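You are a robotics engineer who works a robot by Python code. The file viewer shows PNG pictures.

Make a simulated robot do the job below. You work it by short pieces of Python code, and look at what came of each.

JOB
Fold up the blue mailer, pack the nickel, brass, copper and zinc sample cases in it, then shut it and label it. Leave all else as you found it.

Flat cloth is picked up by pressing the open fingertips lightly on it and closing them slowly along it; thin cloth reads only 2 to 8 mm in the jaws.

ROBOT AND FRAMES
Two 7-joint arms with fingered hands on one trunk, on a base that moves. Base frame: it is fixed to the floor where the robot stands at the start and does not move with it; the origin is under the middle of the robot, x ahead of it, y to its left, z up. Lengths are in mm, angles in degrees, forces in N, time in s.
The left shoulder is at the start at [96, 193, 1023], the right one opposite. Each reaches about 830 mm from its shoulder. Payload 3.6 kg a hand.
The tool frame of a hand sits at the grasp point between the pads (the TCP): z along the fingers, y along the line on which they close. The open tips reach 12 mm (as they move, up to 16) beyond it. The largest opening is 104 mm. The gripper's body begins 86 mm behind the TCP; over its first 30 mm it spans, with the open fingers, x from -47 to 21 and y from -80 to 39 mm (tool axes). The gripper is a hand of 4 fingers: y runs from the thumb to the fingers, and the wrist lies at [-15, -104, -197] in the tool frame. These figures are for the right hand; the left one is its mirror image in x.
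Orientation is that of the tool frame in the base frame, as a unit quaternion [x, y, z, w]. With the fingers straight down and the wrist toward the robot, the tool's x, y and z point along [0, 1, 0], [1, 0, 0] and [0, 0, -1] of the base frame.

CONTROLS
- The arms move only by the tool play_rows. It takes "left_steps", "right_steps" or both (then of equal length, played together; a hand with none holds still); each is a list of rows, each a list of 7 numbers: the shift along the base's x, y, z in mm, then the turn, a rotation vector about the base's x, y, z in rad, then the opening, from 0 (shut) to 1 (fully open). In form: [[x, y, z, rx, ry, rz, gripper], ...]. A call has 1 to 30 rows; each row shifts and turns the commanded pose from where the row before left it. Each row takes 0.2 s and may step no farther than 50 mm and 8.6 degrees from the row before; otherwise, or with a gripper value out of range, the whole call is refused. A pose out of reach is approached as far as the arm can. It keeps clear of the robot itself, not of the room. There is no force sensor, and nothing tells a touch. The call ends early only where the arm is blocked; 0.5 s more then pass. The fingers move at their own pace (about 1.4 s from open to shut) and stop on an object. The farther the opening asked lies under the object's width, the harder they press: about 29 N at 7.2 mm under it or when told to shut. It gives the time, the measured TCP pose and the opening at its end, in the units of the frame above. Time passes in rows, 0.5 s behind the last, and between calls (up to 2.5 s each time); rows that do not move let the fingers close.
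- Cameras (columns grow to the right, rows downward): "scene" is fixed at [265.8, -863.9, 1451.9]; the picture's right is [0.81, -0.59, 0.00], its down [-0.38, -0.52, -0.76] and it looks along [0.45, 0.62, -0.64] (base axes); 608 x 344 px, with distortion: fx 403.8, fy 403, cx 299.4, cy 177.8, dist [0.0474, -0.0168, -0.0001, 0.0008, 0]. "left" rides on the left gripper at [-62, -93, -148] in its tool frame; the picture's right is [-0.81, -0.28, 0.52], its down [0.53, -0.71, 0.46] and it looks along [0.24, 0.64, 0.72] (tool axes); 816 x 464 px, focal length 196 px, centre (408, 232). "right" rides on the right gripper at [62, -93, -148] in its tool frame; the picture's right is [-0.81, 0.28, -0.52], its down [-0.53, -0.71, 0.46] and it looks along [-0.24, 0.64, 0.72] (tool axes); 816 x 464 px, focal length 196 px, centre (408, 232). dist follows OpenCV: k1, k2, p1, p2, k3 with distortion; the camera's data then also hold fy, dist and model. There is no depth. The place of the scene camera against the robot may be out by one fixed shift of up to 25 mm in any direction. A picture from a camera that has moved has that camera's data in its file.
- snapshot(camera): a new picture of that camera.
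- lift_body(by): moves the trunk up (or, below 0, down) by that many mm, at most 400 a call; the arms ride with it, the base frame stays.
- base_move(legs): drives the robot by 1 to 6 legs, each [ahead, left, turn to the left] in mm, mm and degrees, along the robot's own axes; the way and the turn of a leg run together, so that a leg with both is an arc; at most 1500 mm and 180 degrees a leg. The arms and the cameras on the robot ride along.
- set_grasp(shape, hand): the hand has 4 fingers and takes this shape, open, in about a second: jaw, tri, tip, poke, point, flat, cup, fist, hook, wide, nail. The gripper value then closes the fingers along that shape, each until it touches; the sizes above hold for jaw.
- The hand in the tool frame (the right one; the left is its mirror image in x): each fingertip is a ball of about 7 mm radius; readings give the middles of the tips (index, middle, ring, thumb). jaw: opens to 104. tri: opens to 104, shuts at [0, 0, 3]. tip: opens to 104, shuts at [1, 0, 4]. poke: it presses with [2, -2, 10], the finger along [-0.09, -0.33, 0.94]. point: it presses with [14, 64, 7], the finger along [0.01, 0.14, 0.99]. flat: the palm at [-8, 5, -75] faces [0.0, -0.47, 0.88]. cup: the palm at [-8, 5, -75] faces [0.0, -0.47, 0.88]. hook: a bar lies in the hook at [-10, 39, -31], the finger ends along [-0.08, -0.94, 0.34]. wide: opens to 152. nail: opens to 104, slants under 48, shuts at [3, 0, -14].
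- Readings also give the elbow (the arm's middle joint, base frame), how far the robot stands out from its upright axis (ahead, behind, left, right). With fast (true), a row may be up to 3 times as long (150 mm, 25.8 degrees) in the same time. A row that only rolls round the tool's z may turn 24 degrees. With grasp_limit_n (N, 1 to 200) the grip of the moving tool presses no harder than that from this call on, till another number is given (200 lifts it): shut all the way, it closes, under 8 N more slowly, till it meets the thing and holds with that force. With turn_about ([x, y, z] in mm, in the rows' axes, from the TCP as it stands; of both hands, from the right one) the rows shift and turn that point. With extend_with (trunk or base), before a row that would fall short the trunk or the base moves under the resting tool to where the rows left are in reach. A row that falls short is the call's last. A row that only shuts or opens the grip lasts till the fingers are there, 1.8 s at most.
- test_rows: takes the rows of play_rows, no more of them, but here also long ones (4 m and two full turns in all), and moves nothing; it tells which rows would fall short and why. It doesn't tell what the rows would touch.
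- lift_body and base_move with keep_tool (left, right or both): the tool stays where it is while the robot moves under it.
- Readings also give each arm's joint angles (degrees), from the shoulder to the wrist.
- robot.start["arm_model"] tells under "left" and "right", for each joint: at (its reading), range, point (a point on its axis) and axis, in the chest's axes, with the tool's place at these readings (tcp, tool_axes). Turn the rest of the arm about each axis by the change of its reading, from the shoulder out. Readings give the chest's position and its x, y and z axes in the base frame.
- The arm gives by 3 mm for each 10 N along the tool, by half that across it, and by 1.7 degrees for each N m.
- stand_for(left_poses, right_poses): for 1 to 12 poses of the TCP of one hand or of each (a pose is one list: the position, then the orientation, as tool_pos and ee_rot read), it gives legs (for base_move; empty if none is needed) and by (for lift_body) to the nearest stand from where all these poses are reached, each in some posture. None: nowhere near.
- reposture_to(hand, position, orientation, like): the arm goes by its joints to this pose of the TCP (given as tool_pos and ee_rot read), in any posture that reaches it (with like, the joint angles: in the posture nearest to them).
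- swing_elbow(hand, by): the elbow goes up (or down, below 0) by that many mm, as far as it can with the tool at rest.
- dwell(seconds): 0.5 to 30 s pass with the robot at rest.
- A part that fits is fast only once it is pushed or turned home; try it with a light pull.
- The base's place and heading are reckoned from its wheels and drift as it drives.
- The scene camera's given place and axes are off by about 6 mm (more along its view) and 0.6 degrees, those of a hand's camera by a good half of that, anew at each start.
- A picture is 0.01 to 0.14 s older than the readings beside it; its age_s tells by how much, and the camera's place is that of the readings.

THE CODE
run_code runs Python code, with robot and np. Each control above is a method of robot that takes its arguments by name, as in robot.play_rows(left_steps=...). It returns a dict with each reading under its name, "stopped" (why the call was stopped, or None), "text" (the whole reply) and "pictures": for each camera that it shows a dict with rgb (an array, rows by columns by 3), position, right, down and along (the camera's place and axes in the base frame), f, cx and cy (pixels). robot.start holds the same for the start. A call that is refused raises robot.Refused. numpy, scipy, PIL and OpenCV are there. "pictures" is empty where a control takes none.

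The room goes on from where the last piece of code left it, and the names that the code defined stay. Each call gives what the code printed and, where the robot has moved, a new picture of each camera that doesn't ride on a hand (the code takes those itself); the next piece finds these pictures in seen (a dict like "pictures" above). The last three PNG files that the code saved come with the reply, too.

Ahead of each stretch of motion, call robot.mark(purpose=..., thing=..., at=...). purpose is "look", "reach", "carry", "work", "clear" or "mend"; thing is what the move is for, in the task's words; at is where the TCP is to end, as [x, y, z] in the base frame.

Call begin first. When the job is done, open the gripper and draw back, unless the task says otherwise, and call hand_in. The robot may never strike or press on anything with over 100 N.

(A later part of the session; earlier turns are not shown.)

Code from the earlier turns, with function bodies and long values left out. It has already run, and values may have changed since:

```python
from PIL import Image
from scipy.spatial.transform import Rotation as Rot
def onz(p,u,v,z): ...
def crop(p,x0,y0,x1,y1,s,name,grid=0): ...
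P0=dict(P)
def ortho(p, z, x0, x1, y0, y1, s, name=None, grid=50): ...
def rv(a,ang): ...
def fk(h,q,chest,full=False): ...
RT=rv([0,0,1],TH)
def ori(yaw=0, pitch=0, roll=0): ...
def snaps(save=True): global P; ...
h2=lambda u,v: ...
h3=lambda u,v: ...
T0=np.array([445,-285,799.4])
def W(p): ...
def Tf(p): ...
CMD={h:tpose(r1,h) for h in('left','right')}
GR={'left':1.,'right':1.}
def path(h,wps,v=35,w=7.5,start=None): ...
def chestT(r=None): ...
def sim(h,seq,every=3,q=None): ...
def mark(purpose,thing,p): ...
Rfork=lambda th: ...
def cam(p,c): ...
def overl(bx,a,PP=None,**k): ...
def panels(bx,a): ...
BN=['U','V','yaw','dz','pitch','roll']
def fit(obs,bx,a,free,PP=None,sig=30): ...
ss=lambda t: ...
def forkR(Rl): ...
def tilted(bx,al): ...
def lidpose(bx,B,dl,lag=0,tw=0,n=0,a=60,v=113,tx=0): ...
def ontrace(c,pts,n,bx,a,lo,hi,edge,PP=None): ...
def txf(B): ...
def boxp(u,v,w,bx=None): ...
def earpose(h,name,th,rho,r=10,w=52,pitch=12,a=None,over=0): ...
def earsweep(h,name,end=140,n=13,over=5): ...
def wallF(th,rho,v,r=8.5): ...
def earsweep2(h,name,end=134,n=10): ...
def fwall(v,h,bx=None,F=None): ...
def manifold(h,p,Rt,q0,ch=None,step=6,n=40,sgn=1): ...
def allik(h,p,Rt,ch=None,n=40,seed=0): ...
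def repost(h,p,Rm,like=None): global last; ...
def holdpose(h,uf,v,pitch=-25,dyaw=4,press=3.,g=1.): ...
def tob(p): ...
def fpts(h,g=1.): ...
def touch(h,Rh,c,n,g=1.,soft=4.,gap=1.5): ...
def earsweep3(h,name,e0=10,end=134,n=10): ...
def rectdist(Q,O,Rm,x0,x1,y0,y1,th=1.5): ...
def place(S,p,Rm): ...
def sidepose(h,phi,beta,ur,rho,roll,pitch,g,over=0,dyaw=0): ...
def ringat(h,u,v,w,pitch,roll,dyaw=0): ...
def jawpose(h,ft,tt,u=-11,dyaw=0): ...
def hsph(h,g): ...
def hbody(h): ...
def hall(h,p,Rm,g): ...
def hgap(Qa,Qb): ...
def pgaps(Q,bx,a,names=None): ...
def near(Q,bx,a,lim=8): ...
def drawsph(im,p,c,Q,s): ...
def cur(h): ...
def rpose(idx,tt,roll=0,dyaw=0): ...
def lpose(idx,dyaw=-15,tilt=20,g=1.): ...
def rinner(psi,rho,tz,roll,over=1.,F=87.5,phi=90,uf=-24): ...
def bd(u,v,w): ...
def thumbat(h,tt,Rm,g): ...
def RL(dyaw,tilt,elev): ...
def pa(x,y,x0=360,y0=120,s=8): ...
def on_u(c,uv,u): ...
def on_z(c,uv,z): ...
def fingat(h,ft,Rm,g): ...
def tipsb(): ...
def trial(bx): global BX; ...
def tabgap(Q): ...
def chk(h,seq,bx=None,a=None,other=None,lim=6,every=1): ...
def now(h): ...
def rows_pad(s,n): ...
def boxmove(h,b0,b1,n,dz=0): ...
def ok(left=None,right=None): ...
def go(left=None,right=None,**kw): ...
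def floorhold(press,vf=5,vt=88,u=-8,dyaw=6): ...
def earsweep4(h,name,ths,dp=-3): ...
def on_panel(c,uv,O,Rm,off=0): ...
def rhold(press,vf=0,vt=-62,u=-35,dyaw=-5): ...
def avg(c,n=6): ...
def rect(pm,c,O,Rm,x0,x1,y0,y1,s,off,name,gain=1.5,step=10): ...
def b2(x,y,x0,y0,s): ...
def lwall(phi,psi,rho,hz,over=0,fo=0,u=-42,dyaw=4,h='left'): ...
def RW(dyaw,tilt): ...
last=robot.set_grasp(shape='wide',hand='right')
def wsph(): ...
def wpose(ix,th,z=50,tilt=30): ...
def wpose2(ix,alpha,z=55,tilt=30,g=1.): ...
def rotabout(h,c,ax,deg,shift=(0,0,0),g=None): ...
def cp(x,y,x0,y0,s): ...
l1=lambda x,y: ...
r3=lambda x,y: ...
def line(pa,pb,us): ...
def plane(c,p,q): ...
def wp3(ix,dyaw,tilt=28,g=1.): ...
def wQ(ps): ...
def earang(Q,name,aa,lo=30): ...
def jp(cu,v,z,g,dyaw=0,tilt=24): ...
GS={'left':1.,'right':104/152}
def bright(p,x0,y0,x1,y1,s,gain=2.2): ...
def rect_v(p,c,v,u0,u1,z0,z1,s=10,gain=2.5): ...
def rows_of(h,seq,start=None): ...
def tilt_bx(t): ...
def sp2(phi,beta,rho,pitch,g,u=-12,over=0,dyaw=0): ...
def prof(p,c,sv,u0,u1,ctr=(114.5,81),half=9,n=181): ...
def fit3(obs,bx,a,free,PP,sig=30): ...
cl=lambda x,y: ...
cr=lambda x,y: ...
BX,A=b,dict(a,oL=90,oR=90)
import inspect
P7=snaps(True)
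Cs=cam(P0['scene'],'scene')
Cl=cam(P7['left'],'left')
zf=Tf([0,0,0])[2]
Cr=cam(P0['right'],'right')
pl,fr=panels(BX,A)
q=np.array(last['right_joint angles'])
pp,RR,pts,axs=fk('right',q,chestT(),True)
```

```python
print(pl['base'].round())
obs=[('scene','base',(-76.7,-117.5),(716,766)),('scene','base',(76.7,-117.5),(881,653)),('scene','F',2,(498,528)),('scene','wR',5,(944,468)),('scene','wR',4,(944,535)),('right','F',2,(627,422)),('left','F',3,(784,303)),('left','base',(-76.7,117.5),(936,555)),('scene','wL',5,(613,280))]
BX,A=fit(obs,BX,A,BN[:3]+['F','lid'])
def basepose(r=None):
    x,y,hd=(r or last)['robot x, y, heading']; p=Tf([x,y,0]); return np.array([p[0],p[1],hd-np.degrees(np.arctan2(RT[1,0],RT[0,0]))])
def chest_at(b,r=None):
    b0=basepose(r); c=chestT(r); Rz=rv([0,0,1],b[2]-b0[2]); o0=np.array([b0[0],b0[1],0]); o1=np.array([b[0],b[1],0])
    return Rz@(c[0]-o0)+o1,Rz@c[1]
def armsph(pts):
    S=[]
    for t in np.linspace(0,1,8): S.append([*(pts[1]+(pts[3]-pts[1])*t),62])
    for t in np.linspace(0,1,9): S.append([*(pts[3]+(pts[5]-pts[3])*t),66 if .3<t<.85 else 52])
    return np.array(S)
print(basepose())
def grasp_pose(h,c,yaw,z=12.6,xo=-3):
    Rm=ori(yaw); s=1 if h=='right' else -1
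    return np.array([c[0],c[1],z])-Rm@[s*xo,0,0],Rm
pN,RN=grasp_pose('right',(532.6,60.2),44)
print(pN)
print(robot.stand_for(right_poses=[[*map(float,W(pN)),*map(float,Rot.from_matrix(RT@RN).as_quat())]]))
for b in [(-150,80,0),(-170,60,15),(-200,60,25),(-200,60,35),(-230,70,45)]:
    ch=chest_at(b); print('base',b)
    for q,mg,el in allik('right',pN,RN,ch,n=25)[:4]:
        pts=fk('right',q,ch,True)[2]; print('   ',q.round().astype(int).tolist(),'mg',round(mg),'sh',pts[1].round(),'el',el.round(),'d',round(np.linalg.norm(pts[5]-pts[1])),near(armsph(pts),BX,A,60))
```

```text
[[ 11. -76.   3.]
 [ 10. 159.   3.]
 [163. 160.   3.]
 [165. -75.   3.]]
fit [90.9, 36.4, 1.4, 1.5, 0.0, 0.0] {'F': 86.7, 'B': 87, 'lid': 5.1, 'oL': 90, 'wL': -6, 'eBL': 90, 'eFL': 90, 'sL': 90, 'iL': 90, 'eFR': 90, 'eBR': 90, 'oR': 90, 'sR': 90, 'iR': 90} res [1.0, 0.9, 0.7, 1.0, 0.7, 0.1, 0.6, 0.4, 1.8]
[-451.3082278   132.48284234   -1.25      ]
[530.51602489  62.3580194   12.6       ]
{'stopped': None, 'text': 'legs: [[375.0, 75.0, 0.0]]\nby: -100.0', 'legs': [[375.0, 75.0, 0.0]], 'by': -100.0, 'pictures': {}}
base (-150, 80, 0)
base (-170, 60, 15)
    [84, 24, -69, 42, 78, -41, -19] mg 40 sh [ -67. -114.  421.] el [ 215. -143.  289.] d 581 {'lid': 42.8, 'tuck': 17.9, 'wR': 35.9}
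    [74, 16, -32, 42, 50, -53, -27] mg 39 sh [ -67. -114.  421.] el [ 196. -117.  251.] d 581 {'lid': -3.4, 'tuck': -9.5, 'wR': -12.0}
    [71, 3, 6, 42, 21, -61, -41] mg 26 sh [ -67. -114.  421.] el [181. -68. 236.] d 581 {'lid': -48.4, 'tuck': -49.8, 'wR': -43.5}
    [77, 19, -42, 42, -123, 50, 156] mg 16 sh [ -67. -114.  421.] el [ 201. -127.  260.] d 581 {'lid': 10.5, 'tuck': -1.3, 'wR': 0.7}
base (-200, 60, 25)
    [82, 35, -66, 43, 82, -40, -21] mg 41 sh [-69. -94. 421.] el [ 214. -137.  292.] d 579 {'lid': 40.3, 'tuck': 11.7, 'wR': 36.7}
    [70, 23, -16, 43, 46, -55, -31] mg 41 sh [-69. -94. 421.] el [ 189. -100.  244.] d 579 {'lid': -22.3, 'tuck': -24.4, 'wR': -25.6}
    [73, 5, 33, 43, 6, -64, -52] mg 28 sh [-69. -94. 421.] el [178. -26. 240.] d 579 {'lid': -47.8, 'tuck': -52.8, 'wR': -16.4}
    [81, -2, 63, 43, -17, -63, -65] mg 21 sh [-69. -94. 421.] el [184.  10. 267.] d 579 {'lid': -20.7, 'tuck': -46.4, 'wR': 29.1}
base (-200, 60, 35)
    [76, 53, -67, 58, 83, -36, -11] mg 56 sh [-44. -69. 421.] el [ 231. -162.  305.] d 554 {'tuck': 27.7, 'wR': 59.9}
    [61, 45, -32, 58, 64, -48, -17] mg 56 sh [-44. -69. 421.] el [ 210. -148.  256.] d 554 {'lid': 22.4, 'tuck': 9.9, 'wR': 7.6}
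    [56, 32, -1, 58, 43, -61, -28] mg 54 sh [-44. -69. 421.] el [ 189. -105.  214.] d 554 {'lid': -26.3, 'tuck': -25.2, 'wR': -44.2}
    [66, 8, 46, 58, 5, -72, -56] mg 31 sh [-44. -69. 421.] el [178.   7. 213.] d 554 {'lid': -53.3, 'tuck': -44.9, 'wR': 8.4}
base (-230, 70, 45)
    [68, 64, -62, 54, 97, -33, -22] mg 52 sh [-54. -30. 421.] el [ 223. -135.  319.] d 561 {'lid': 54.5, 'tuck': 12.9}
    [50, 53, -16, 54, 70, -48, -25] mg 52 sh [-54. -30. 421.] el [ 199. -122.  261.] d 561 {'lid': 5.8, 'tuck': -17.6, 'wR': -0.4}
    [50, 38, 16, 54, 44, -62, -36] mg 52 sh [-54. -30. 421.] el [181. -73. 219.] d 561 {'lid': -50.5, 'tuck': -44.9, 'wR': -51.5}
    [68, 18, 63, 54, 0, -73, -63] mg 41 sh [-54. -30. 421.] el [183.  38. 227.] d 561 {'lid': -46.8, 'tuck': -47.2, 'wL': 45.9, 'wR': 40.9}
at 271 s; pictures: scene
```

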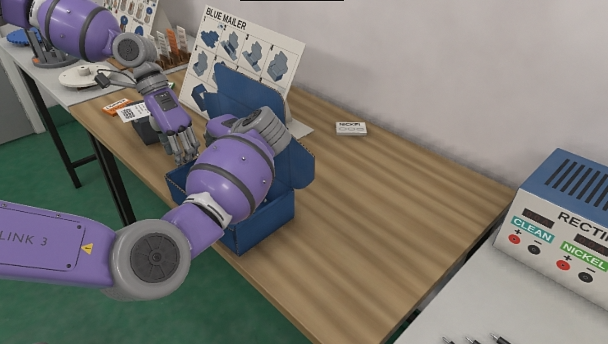

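```python
print(CMD['left'][0].round(1),CMD['right'][0].round(1),GR,GS)
Rl=ori(BX[2]-90,0.6)
pin=boxp(-8,114.5,63)
L1=path('left',[(pin+[0,0,42],Rl,0.3,3),(pin,Rl,0.28,3),(pin,Rl,0.0,1)])
R1=path('right',[((100,20,135),ori(72,16),0.35,3),((70,-90,140),ori(50,8),0.5,3),((42,-178,130),ori(28,4),0.6,3)])
chk('left',L1[:-1],lim=8,other=R1); chk('right',R1,lim=10)
BN_=[115,175,0]+BX[3:]
d=np.array([BN_[0]-BX[0],BN_[1]-BX[1],0]); Rl2=ori(-90,0.6)
pin2=np.array([BN_[0]-8,BN_[1]+114.5,pin[2]])
L2=path('left',[(pin2,Rl2,0.0,7)],start=L1[-1])
L3=path('left',[(pin2,Rl2,0.3,1),(pin2+[0,0,45],Rl2,0.35,2),((70,345,165),ori(-75,3),0.45,3),((10,450,200),ori(-45,8),0.6,4)],start=L2[-1])
chk('left',L3[1:],bx=BN_,lim=8)
print(ok(left=L1+L2+L3,right=R1)); sim('left',L1+L2+L3,4); sim('right',R1,3)
b=(-160,90,15); ch=chest_at(b)
for q,mg,el in allik('right',pN,RN,ch,n=25)[:5]:
    pts=fk('right',q,ch,True)[2]; print('   ',q.round().astype(int).tolist(),'mg',round(mg),'sh',pts[1].round(),'el',el.round(),'d',round(np.linalg.norm(pts[5]-pts[1])),near(armsph(pts),BN_,A,90))
```

```text
[ 43.3 162.1 109. ] [105.9  82.1 114.1] {'left': np.float64(0.3), 'right': np.float64(0.3)} {'left': 1.0, 'right': 0.6842105263157895}
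    left 0 {'hand': np.float64(4.9)}
    left 1 {'hand': np.float64(14.6)}
True
   left 0 [ 61. 157. 109.] [107, 33, -102, 84, -65, 48, 129] e 0 0 mg 43 el [-115.  461.  387.] wr [ 75. 258. 308.]
   left 4 [ 80. 151.  73.] [96, 30, -91, 75, -71, 52, 125] e 0 0 mg 47 el [-118.  445.  338.] wr [ 92. 258. 269.]
   left 8 [ 88. 190.  63.] [92, 33, -85, 72, -72, 56, 119] e 0 0 mg 53 el [-130.  460.  324.] wr [101. 297. 259.]
   left 12 [103. 270.  63.] [90, 37, -80, 64, -68, 64, 106] e 0 0 mg 51 el [-143.  483.  324.] wr [118. 376. 259.]
   left 16 [107. 290. 108.] [95, 41, -80, 67, -66, 68, 107] e 0 0 mg 47 el [-146.  498.  346.] wr [122. 396. 304.]
   left 20 [ 56. 368. 177.] [97, 67, -79, 94, -67, 56, 131] e 0 0 mg 41 el [-243.  594.  386.] wr [ 24. 483. 366.]
   left 23 [ 10. 450. 200.] [91, 88, -75, 109, -69, 44, 145] e 0 0 mg 27 el [-349.  632.  414.] wr [-72. 553. 381.]
   right 0 [105.  66. 123.] [68, 27, -37, 75, 92, -69, -60] e 0 0 mg 46 el [-184. -193.  237.] wr [ 88. -99. 273.]
   right 3 [ 93. -13. 137.] [66, 41, -37, 89, 87, -64, -42] e 0 0 mg 51 el [-221. -257.  254.] wr [  44. -153.  305.]
   right 6 [  60. -122.  139.] [57, 59, -34, 102, 79, -57, -19] e 0 0 mg 42 el [-289. -325.  291.] wr [ -22. -219.  322.]
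   right 8 [  42. -178.  130.] [50, 68, -33, 107, 72, -51, -2] e 0 0 mg 37 el [-326. -349.  317.] wr [ -55. -247.  319.]
    [83, 30, -70, 50, 78, -41, -17] mg 48 sh [-57. -84. 421.] el [ 218. -150.  288.] d 568 {}
    [70, 20, -29, 50, 50, -56, -26] mg 43 sh [-57. -84. 421.] el [ 194. -116.  236.] d 568 {'wR': 59.3}
    [67, 6, 5, 50, 24, -65, -41] mg 29 sh [-57. -84. 421.] el [179. -57. 217.] d 568 {'lid': 61.9, 'tuck': 67.6, 'wR': -1.5}
    [71, 22, -33, 50, -127, 54, 155] mg 17 sh [-57. -84. 421.] el [ 196. -121.  241.] d 568 {'wR': 66.1}
    [77, -13, 55, 50, -14, -67, -66] mg 10 sh [-57. -84. 421.] el [184.  26. 254.] d 568 {'lid': -13.6, 'tuck': -15.9, 'wR': -17.4}
at 271 s; pictures: scene
```

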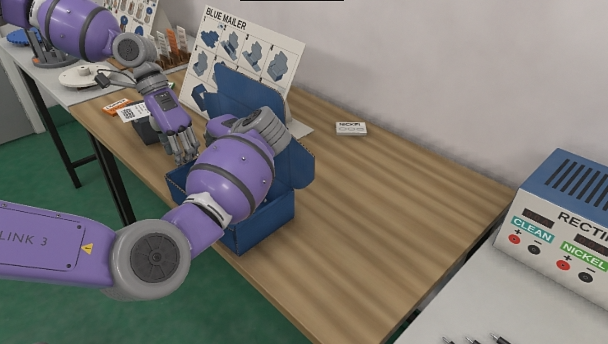

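```python
R1=path('right',[((100,15,135),ori(72,16),0.35,2),((70,-90,140),ori(50,8),0.5,3),((42,-178,130),ori(28,4),0.6,3)])
L1=path('left',[(CMD['left'][0]+[3,-1,0],None,0.3,1),(pin+[0,0,40],Rl,0.3,3),(pin,Rl,0.28,4)])
chk('left',L1,lim=8,other=R1); chk('right',R1,lim=10)
mark('reach','blue mailer',pin)
r=go(left=L1,right=R1,grasp_limit_n=9)
r=go(left=[(pin,Rl,0.0)]); print(r['left_gripper_width'])
P=snaps(True)
```

```text
left err [ 0.7 -0.7 -0. ] w 29.0 [[-13.5, 91.8, 59.6], [3.8, 91.9, 60.0], [20.0, 91.0, 63.8], [-6.1, 136.0, 59.3]]
  right err [-2.2 -1.9 -0.7] w 63.6 [[-25.0, -192.1, 127.9], [-17.7, -207.6, 128.8], [-9.6, -222.7, 132.8], [-91.2, -232.9, 123.7]]
  t 273.7 None []
  left err [1.4 0.4 1.3] w 2.8 [[-12.8, 107.6, 59.6], [3.4, 107.4, 61.3], [21.1, 107.1, 63.3], [-6.3, 127.4, 61.0]]
  right err [-2.1 -1.8 -0.7] w 63.6 [[-25.0, -192.0, 127.9], [-17.7, -207.5, 128.8], [-9.6, -222.6, 132.8], [-91.2, -232.8, 123.7]]
  t 275.4 None []
2.8
at 275 s; pictures: scene, s.png, l.png, r.png
```

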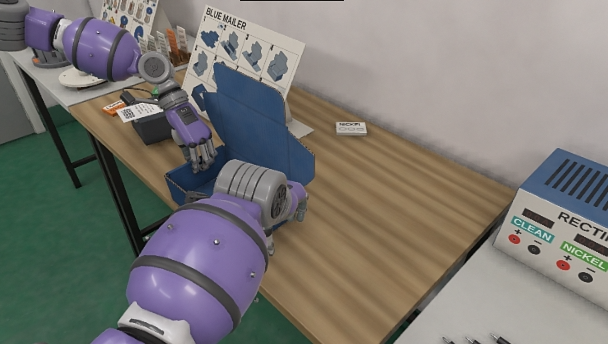

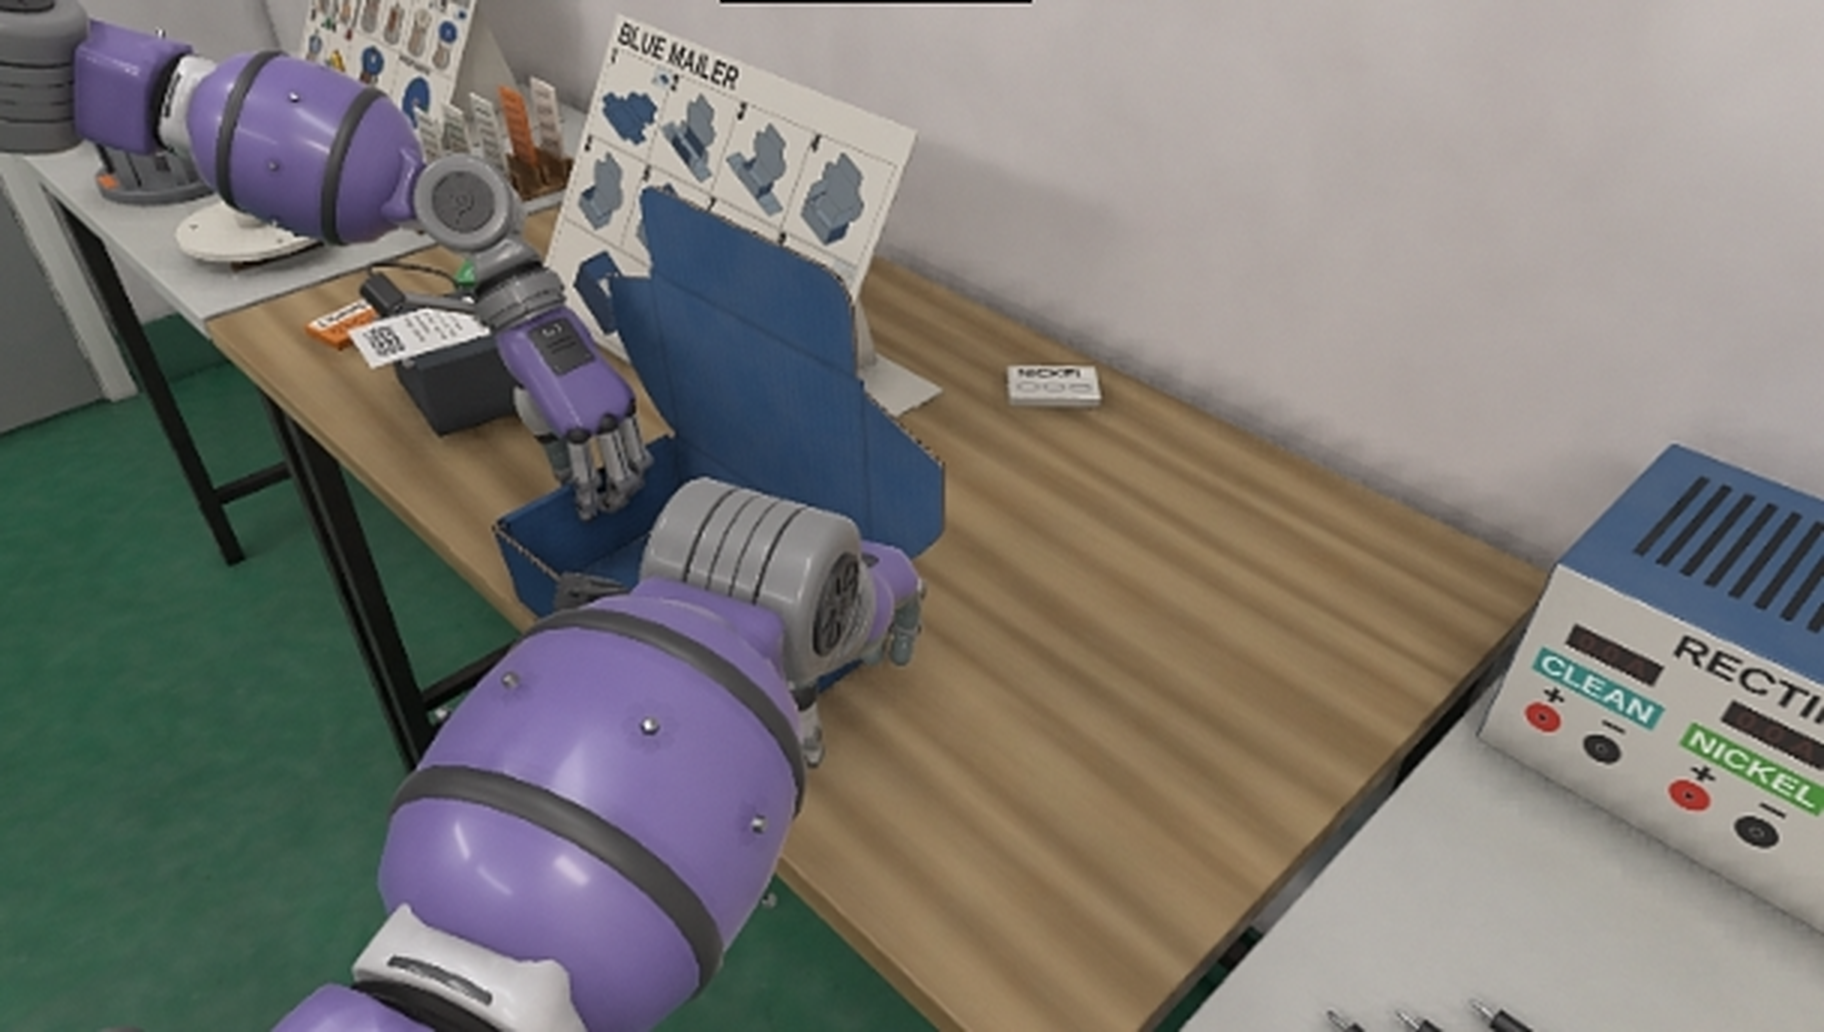

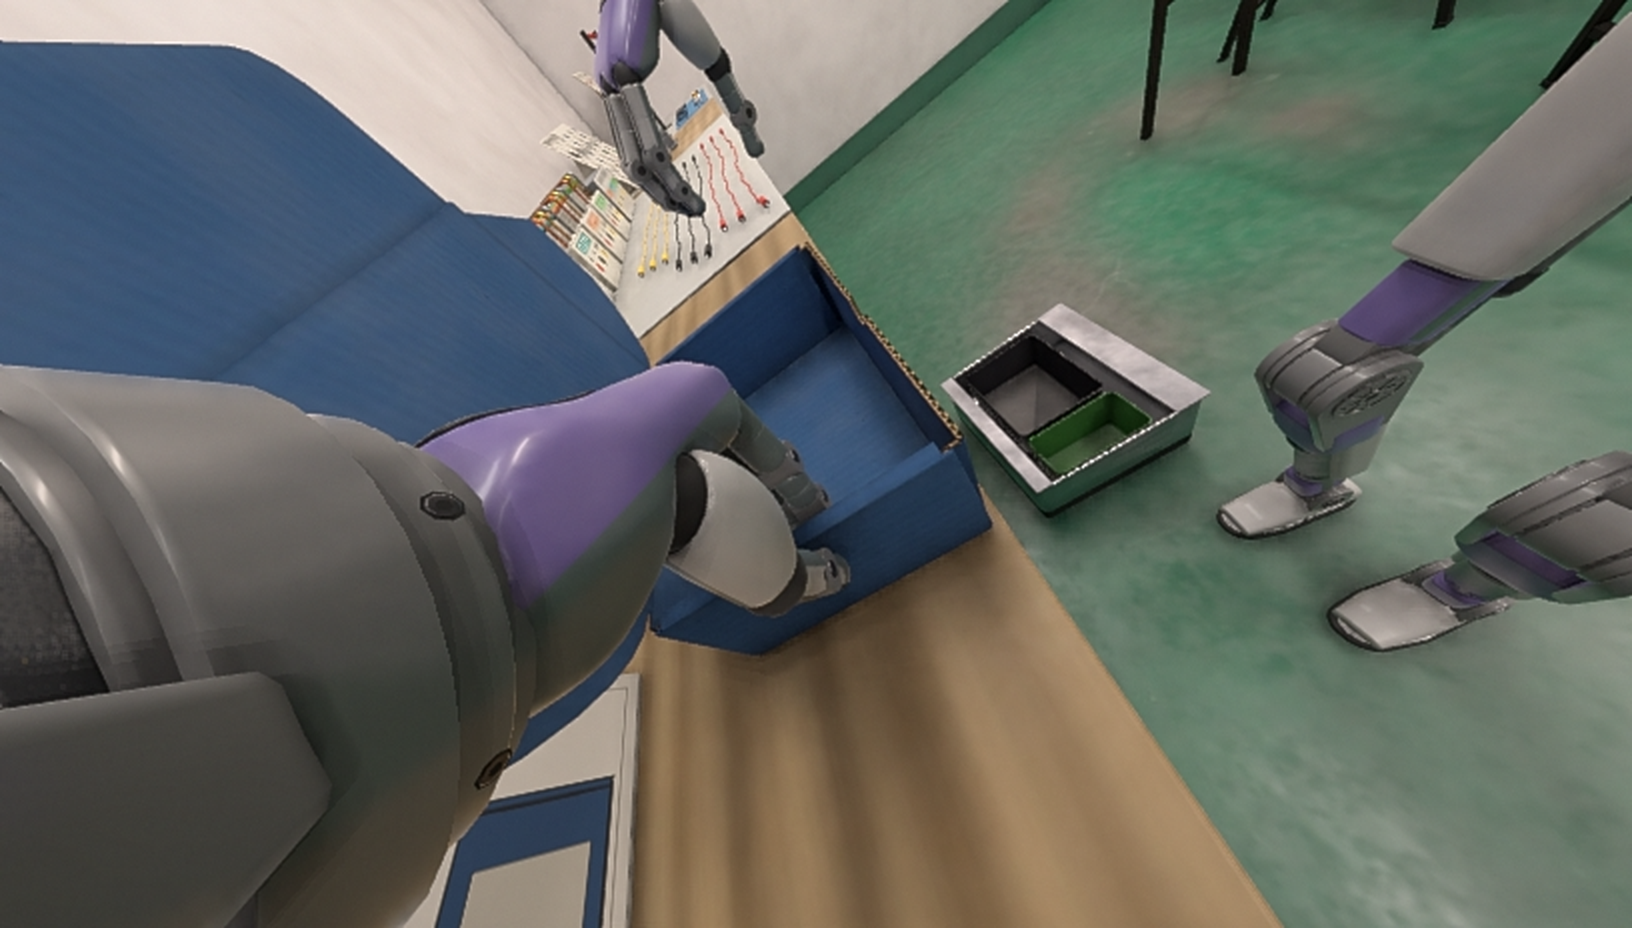

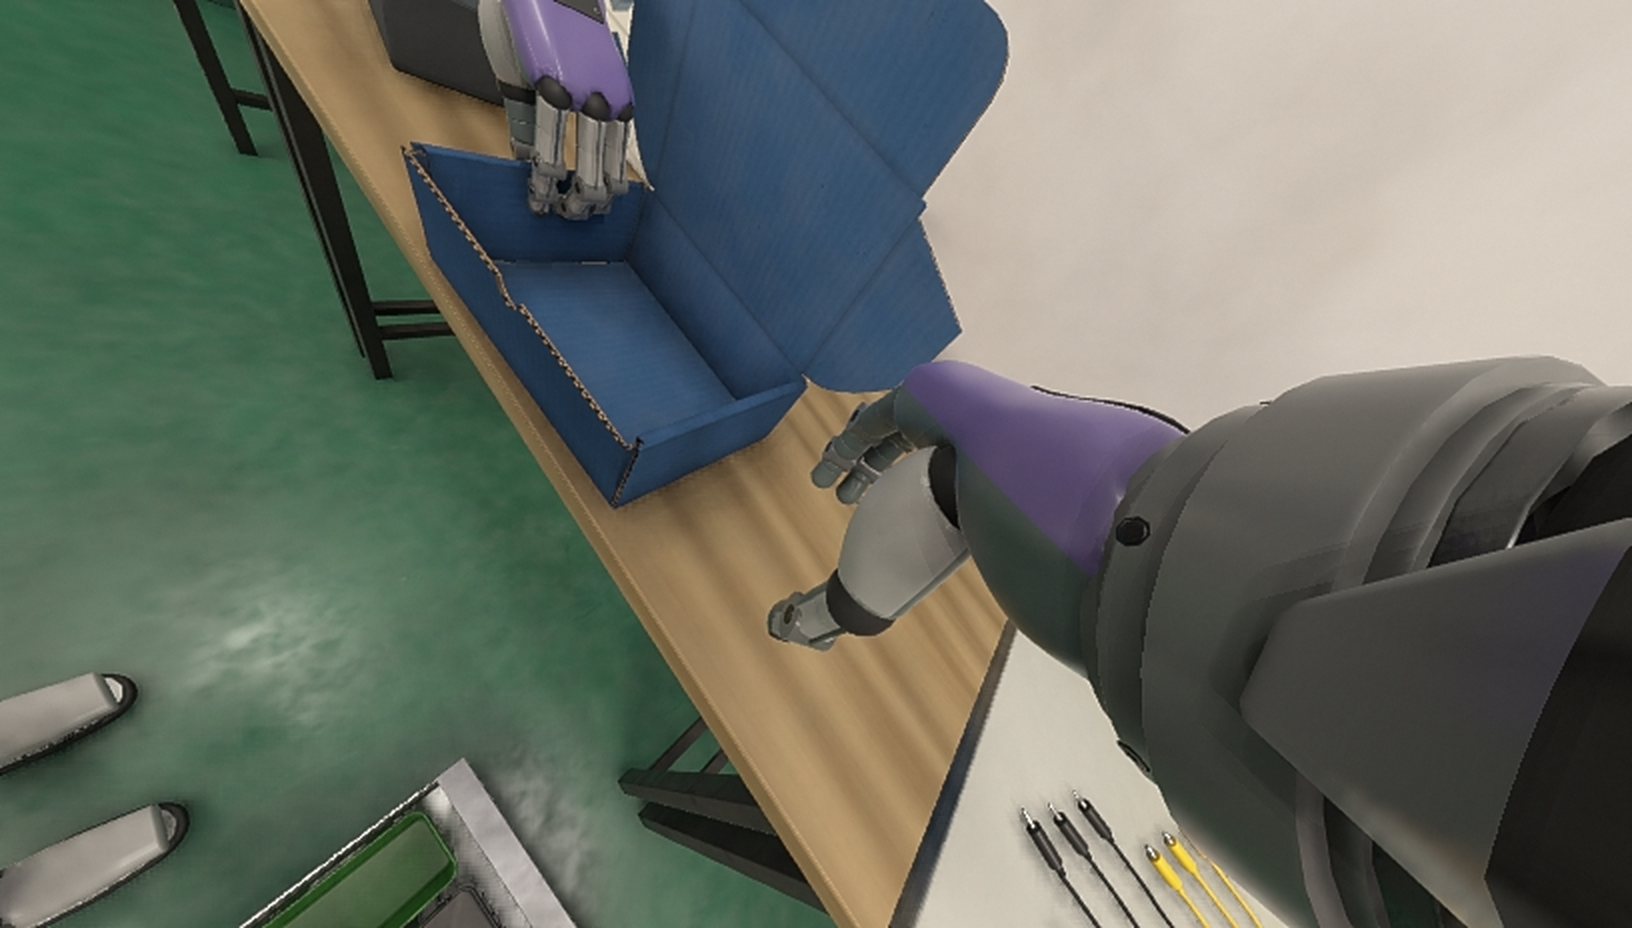

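```python
P8=P
pa=avg('right',6)
print(type(pa))
Image.fromarray(np.asarray(bright(pa,225,90,345,160,12,1.5))).save('a.png')
```

```text
<class 'dict'>
at 275 s; pictures: a.png
```

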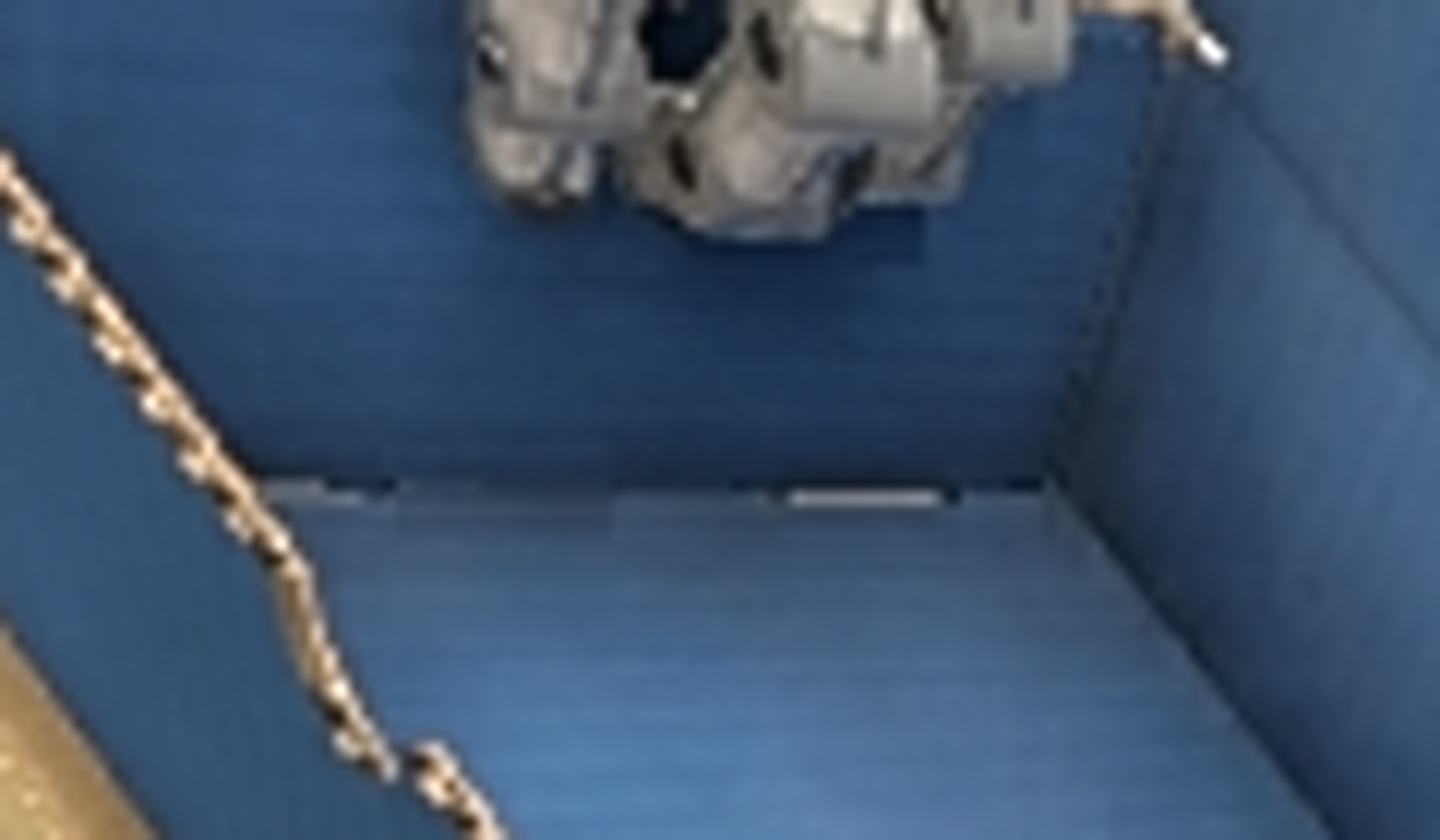

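```python
L2=path('left',[(pin2,Rl2,0.0,7)])
mark('carry','blue mailer',pin2)
r=go(left=L2)
L3=path('left',[(pin2,Rl2,0.3,1),(pin2+[0,0,45],Rl2,0.33,2),((70,345,165),ori(-75,3),0.45,3),((10,450,200),ori(-45,8),0.6,4)])
mark('clear','blue mailer',(10,450,200))
r=go(left=L3)
BX=list(BN_)
P=snaps(True); P9=P
overl(BX,A)
```

```text
left err [1.1 1.8 0.2] w 2.8 [[17.6, 247.0, 59.0], [33.4, 246.7, 60.2], [51.6, 247.1, 62.7], [24.1, 267.0, 59.9]]
  right err [-2.  -1.8 -0.7] w 63.4 [[-24.9, -192.0, 127.9], [-17.6, -207.5, 128.8], [-9.5, -222.6, 132.8], [-91.1, -232.8, 123.7]]
  t 277.3 None []
  left err [ 0.9 -0.2  1.9] w 61.9 [[-47.0, 382.9, 204.1], [-34.4, 394.3, 204.0], [-22.9, 406.5, 207.8], [-95.9, 442.6, 193.5]]
  right err [-2.1 -2.  -0.7] w 63.4 [[-25.0, -192.2, 127.9], [-17.6, -207.7, 128.8], [-9.5, -222.8, 132.7], [-91.2, -233.0, 123.8]]
  t 280.8 None []
at 281 s; pictures: scene, s.png, l.png, r.png
```

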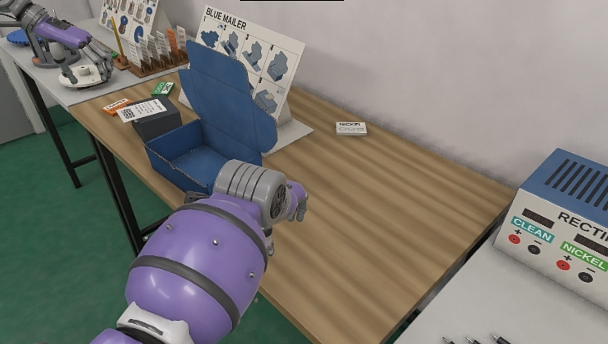

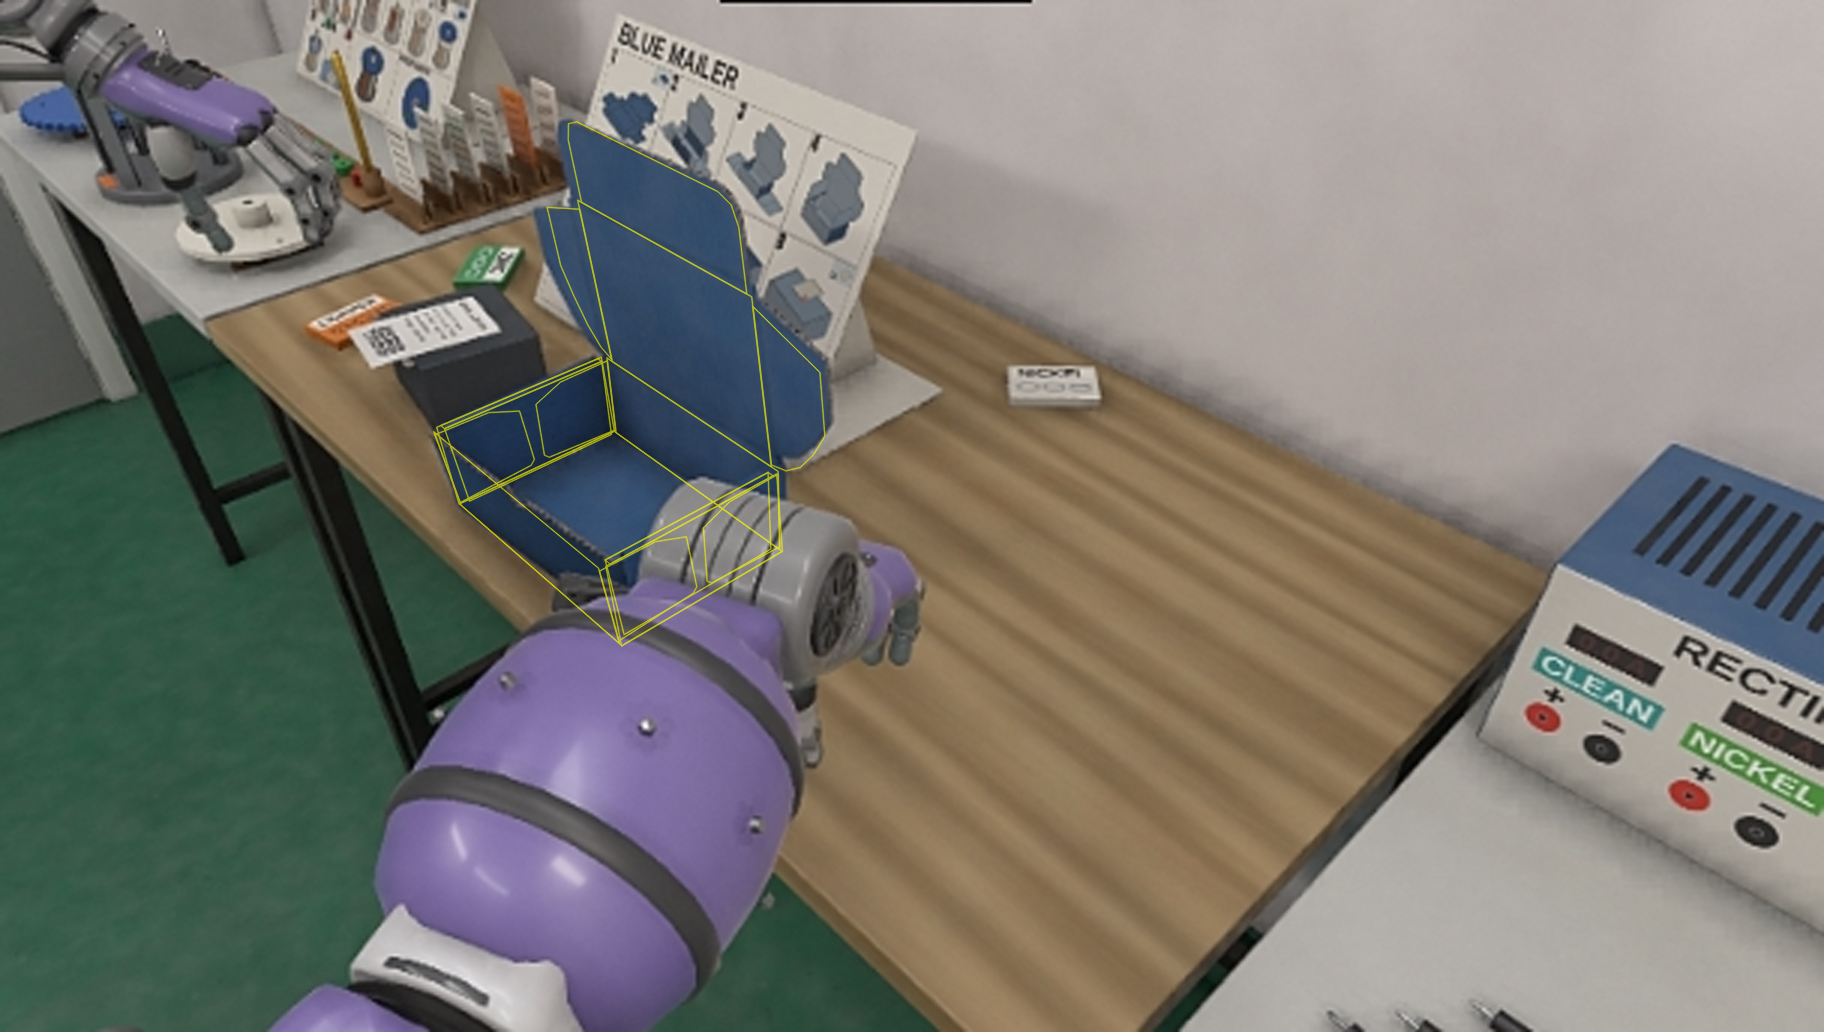

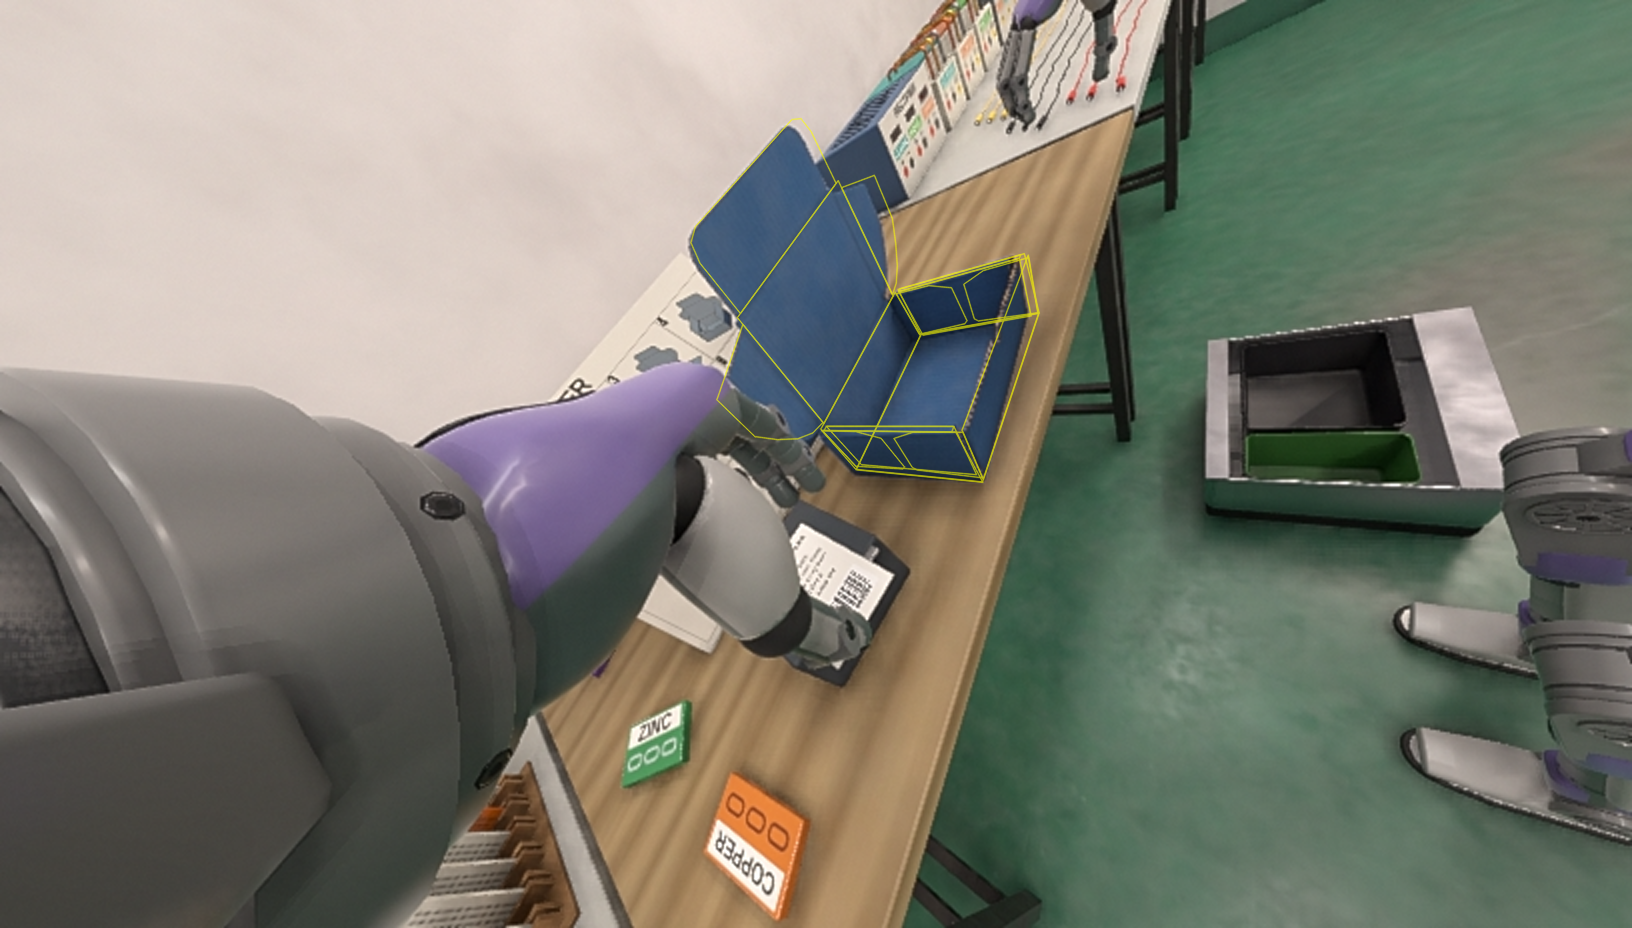

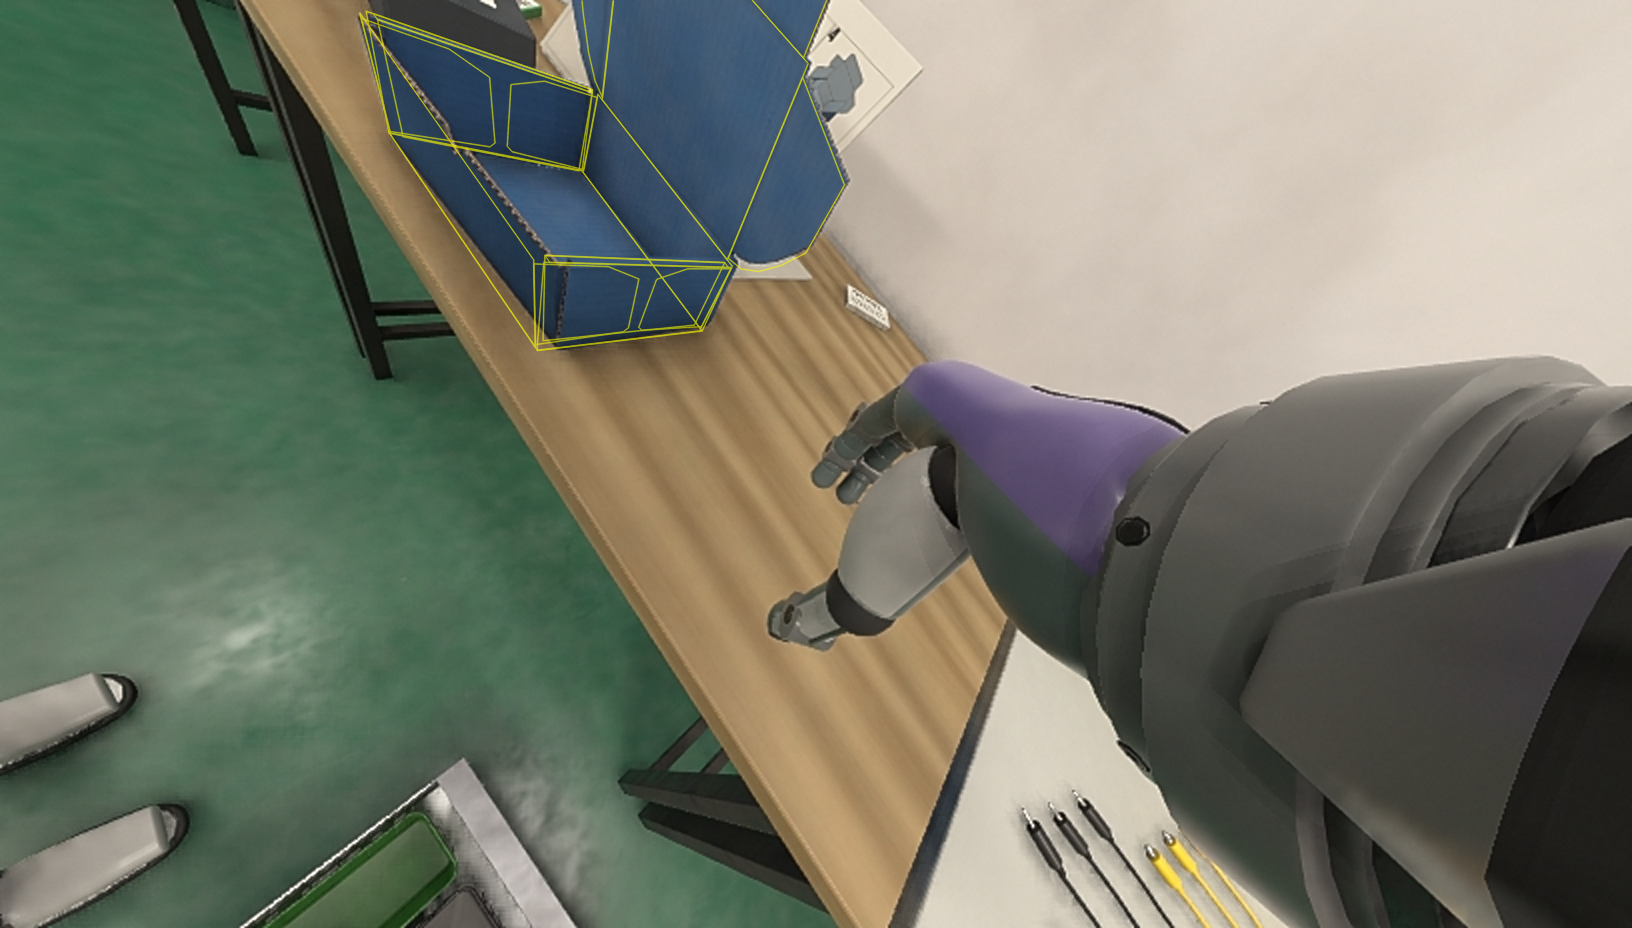

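```python
Cl=cam(P['left'],'left'); print('purple',onz(Cl,*h2(598,676),5).round(),onz(Cl,*h2(609,661),5).round())
obs=[('right','base',(-76.7,-117.5),(560,345)),('right','base',(76.7,-117.5),(708,328)),('right','F',2,(360,16)),('right','F',3,(562,266)),('left','F',3,(1019,260)),('left','base',(-76.7,117.5),(981,482)),('left','base',(76.7,117.5),(856,472)),('scene','F',2,(436,431)),('scene','wR',5,(833,366)),('scene','wL',5,(536,210))]
BX,A=fit(obs,BX,A,BN[:3]+['F','lid'])
pl_=avg('left',6); pr_=avg('right',6); PL9=pl_; PR9=pr_
a=np.asarray(bright(pr_,215,50,315,105,12,1.6)); b=np.asarray(bright(pl_,435,125,535,180,12,2.2))
Image.fromarray(np.vstack([a,b])).save('a.png')
ortho(cam(pl_,'left'),11,40,620,520,780,3,'b.png')
```

```text
purple [450. 654.   5.] [446. 632.   5.]
fit [122.4, 175.7, 3.3, 1.5, 0.0, 0.0] {'F': 85.6, 'B': 87, 'lid': 7.1, 'oL': 90, 'wL': -6, 'eBL': 90, 'eFL': 90, 'sL': 90, 'iL': 90, 'eFR': 90, 'eBR': 90, 'oR': 90, 'sR': 90, 'iR': 90} res [3.0, 1.5, 0.6, 1.7, 2.6, 2.1, 1.1, 1.0, 1.9, 0.9]
at 281 s; pictures: a.png, b.png
```

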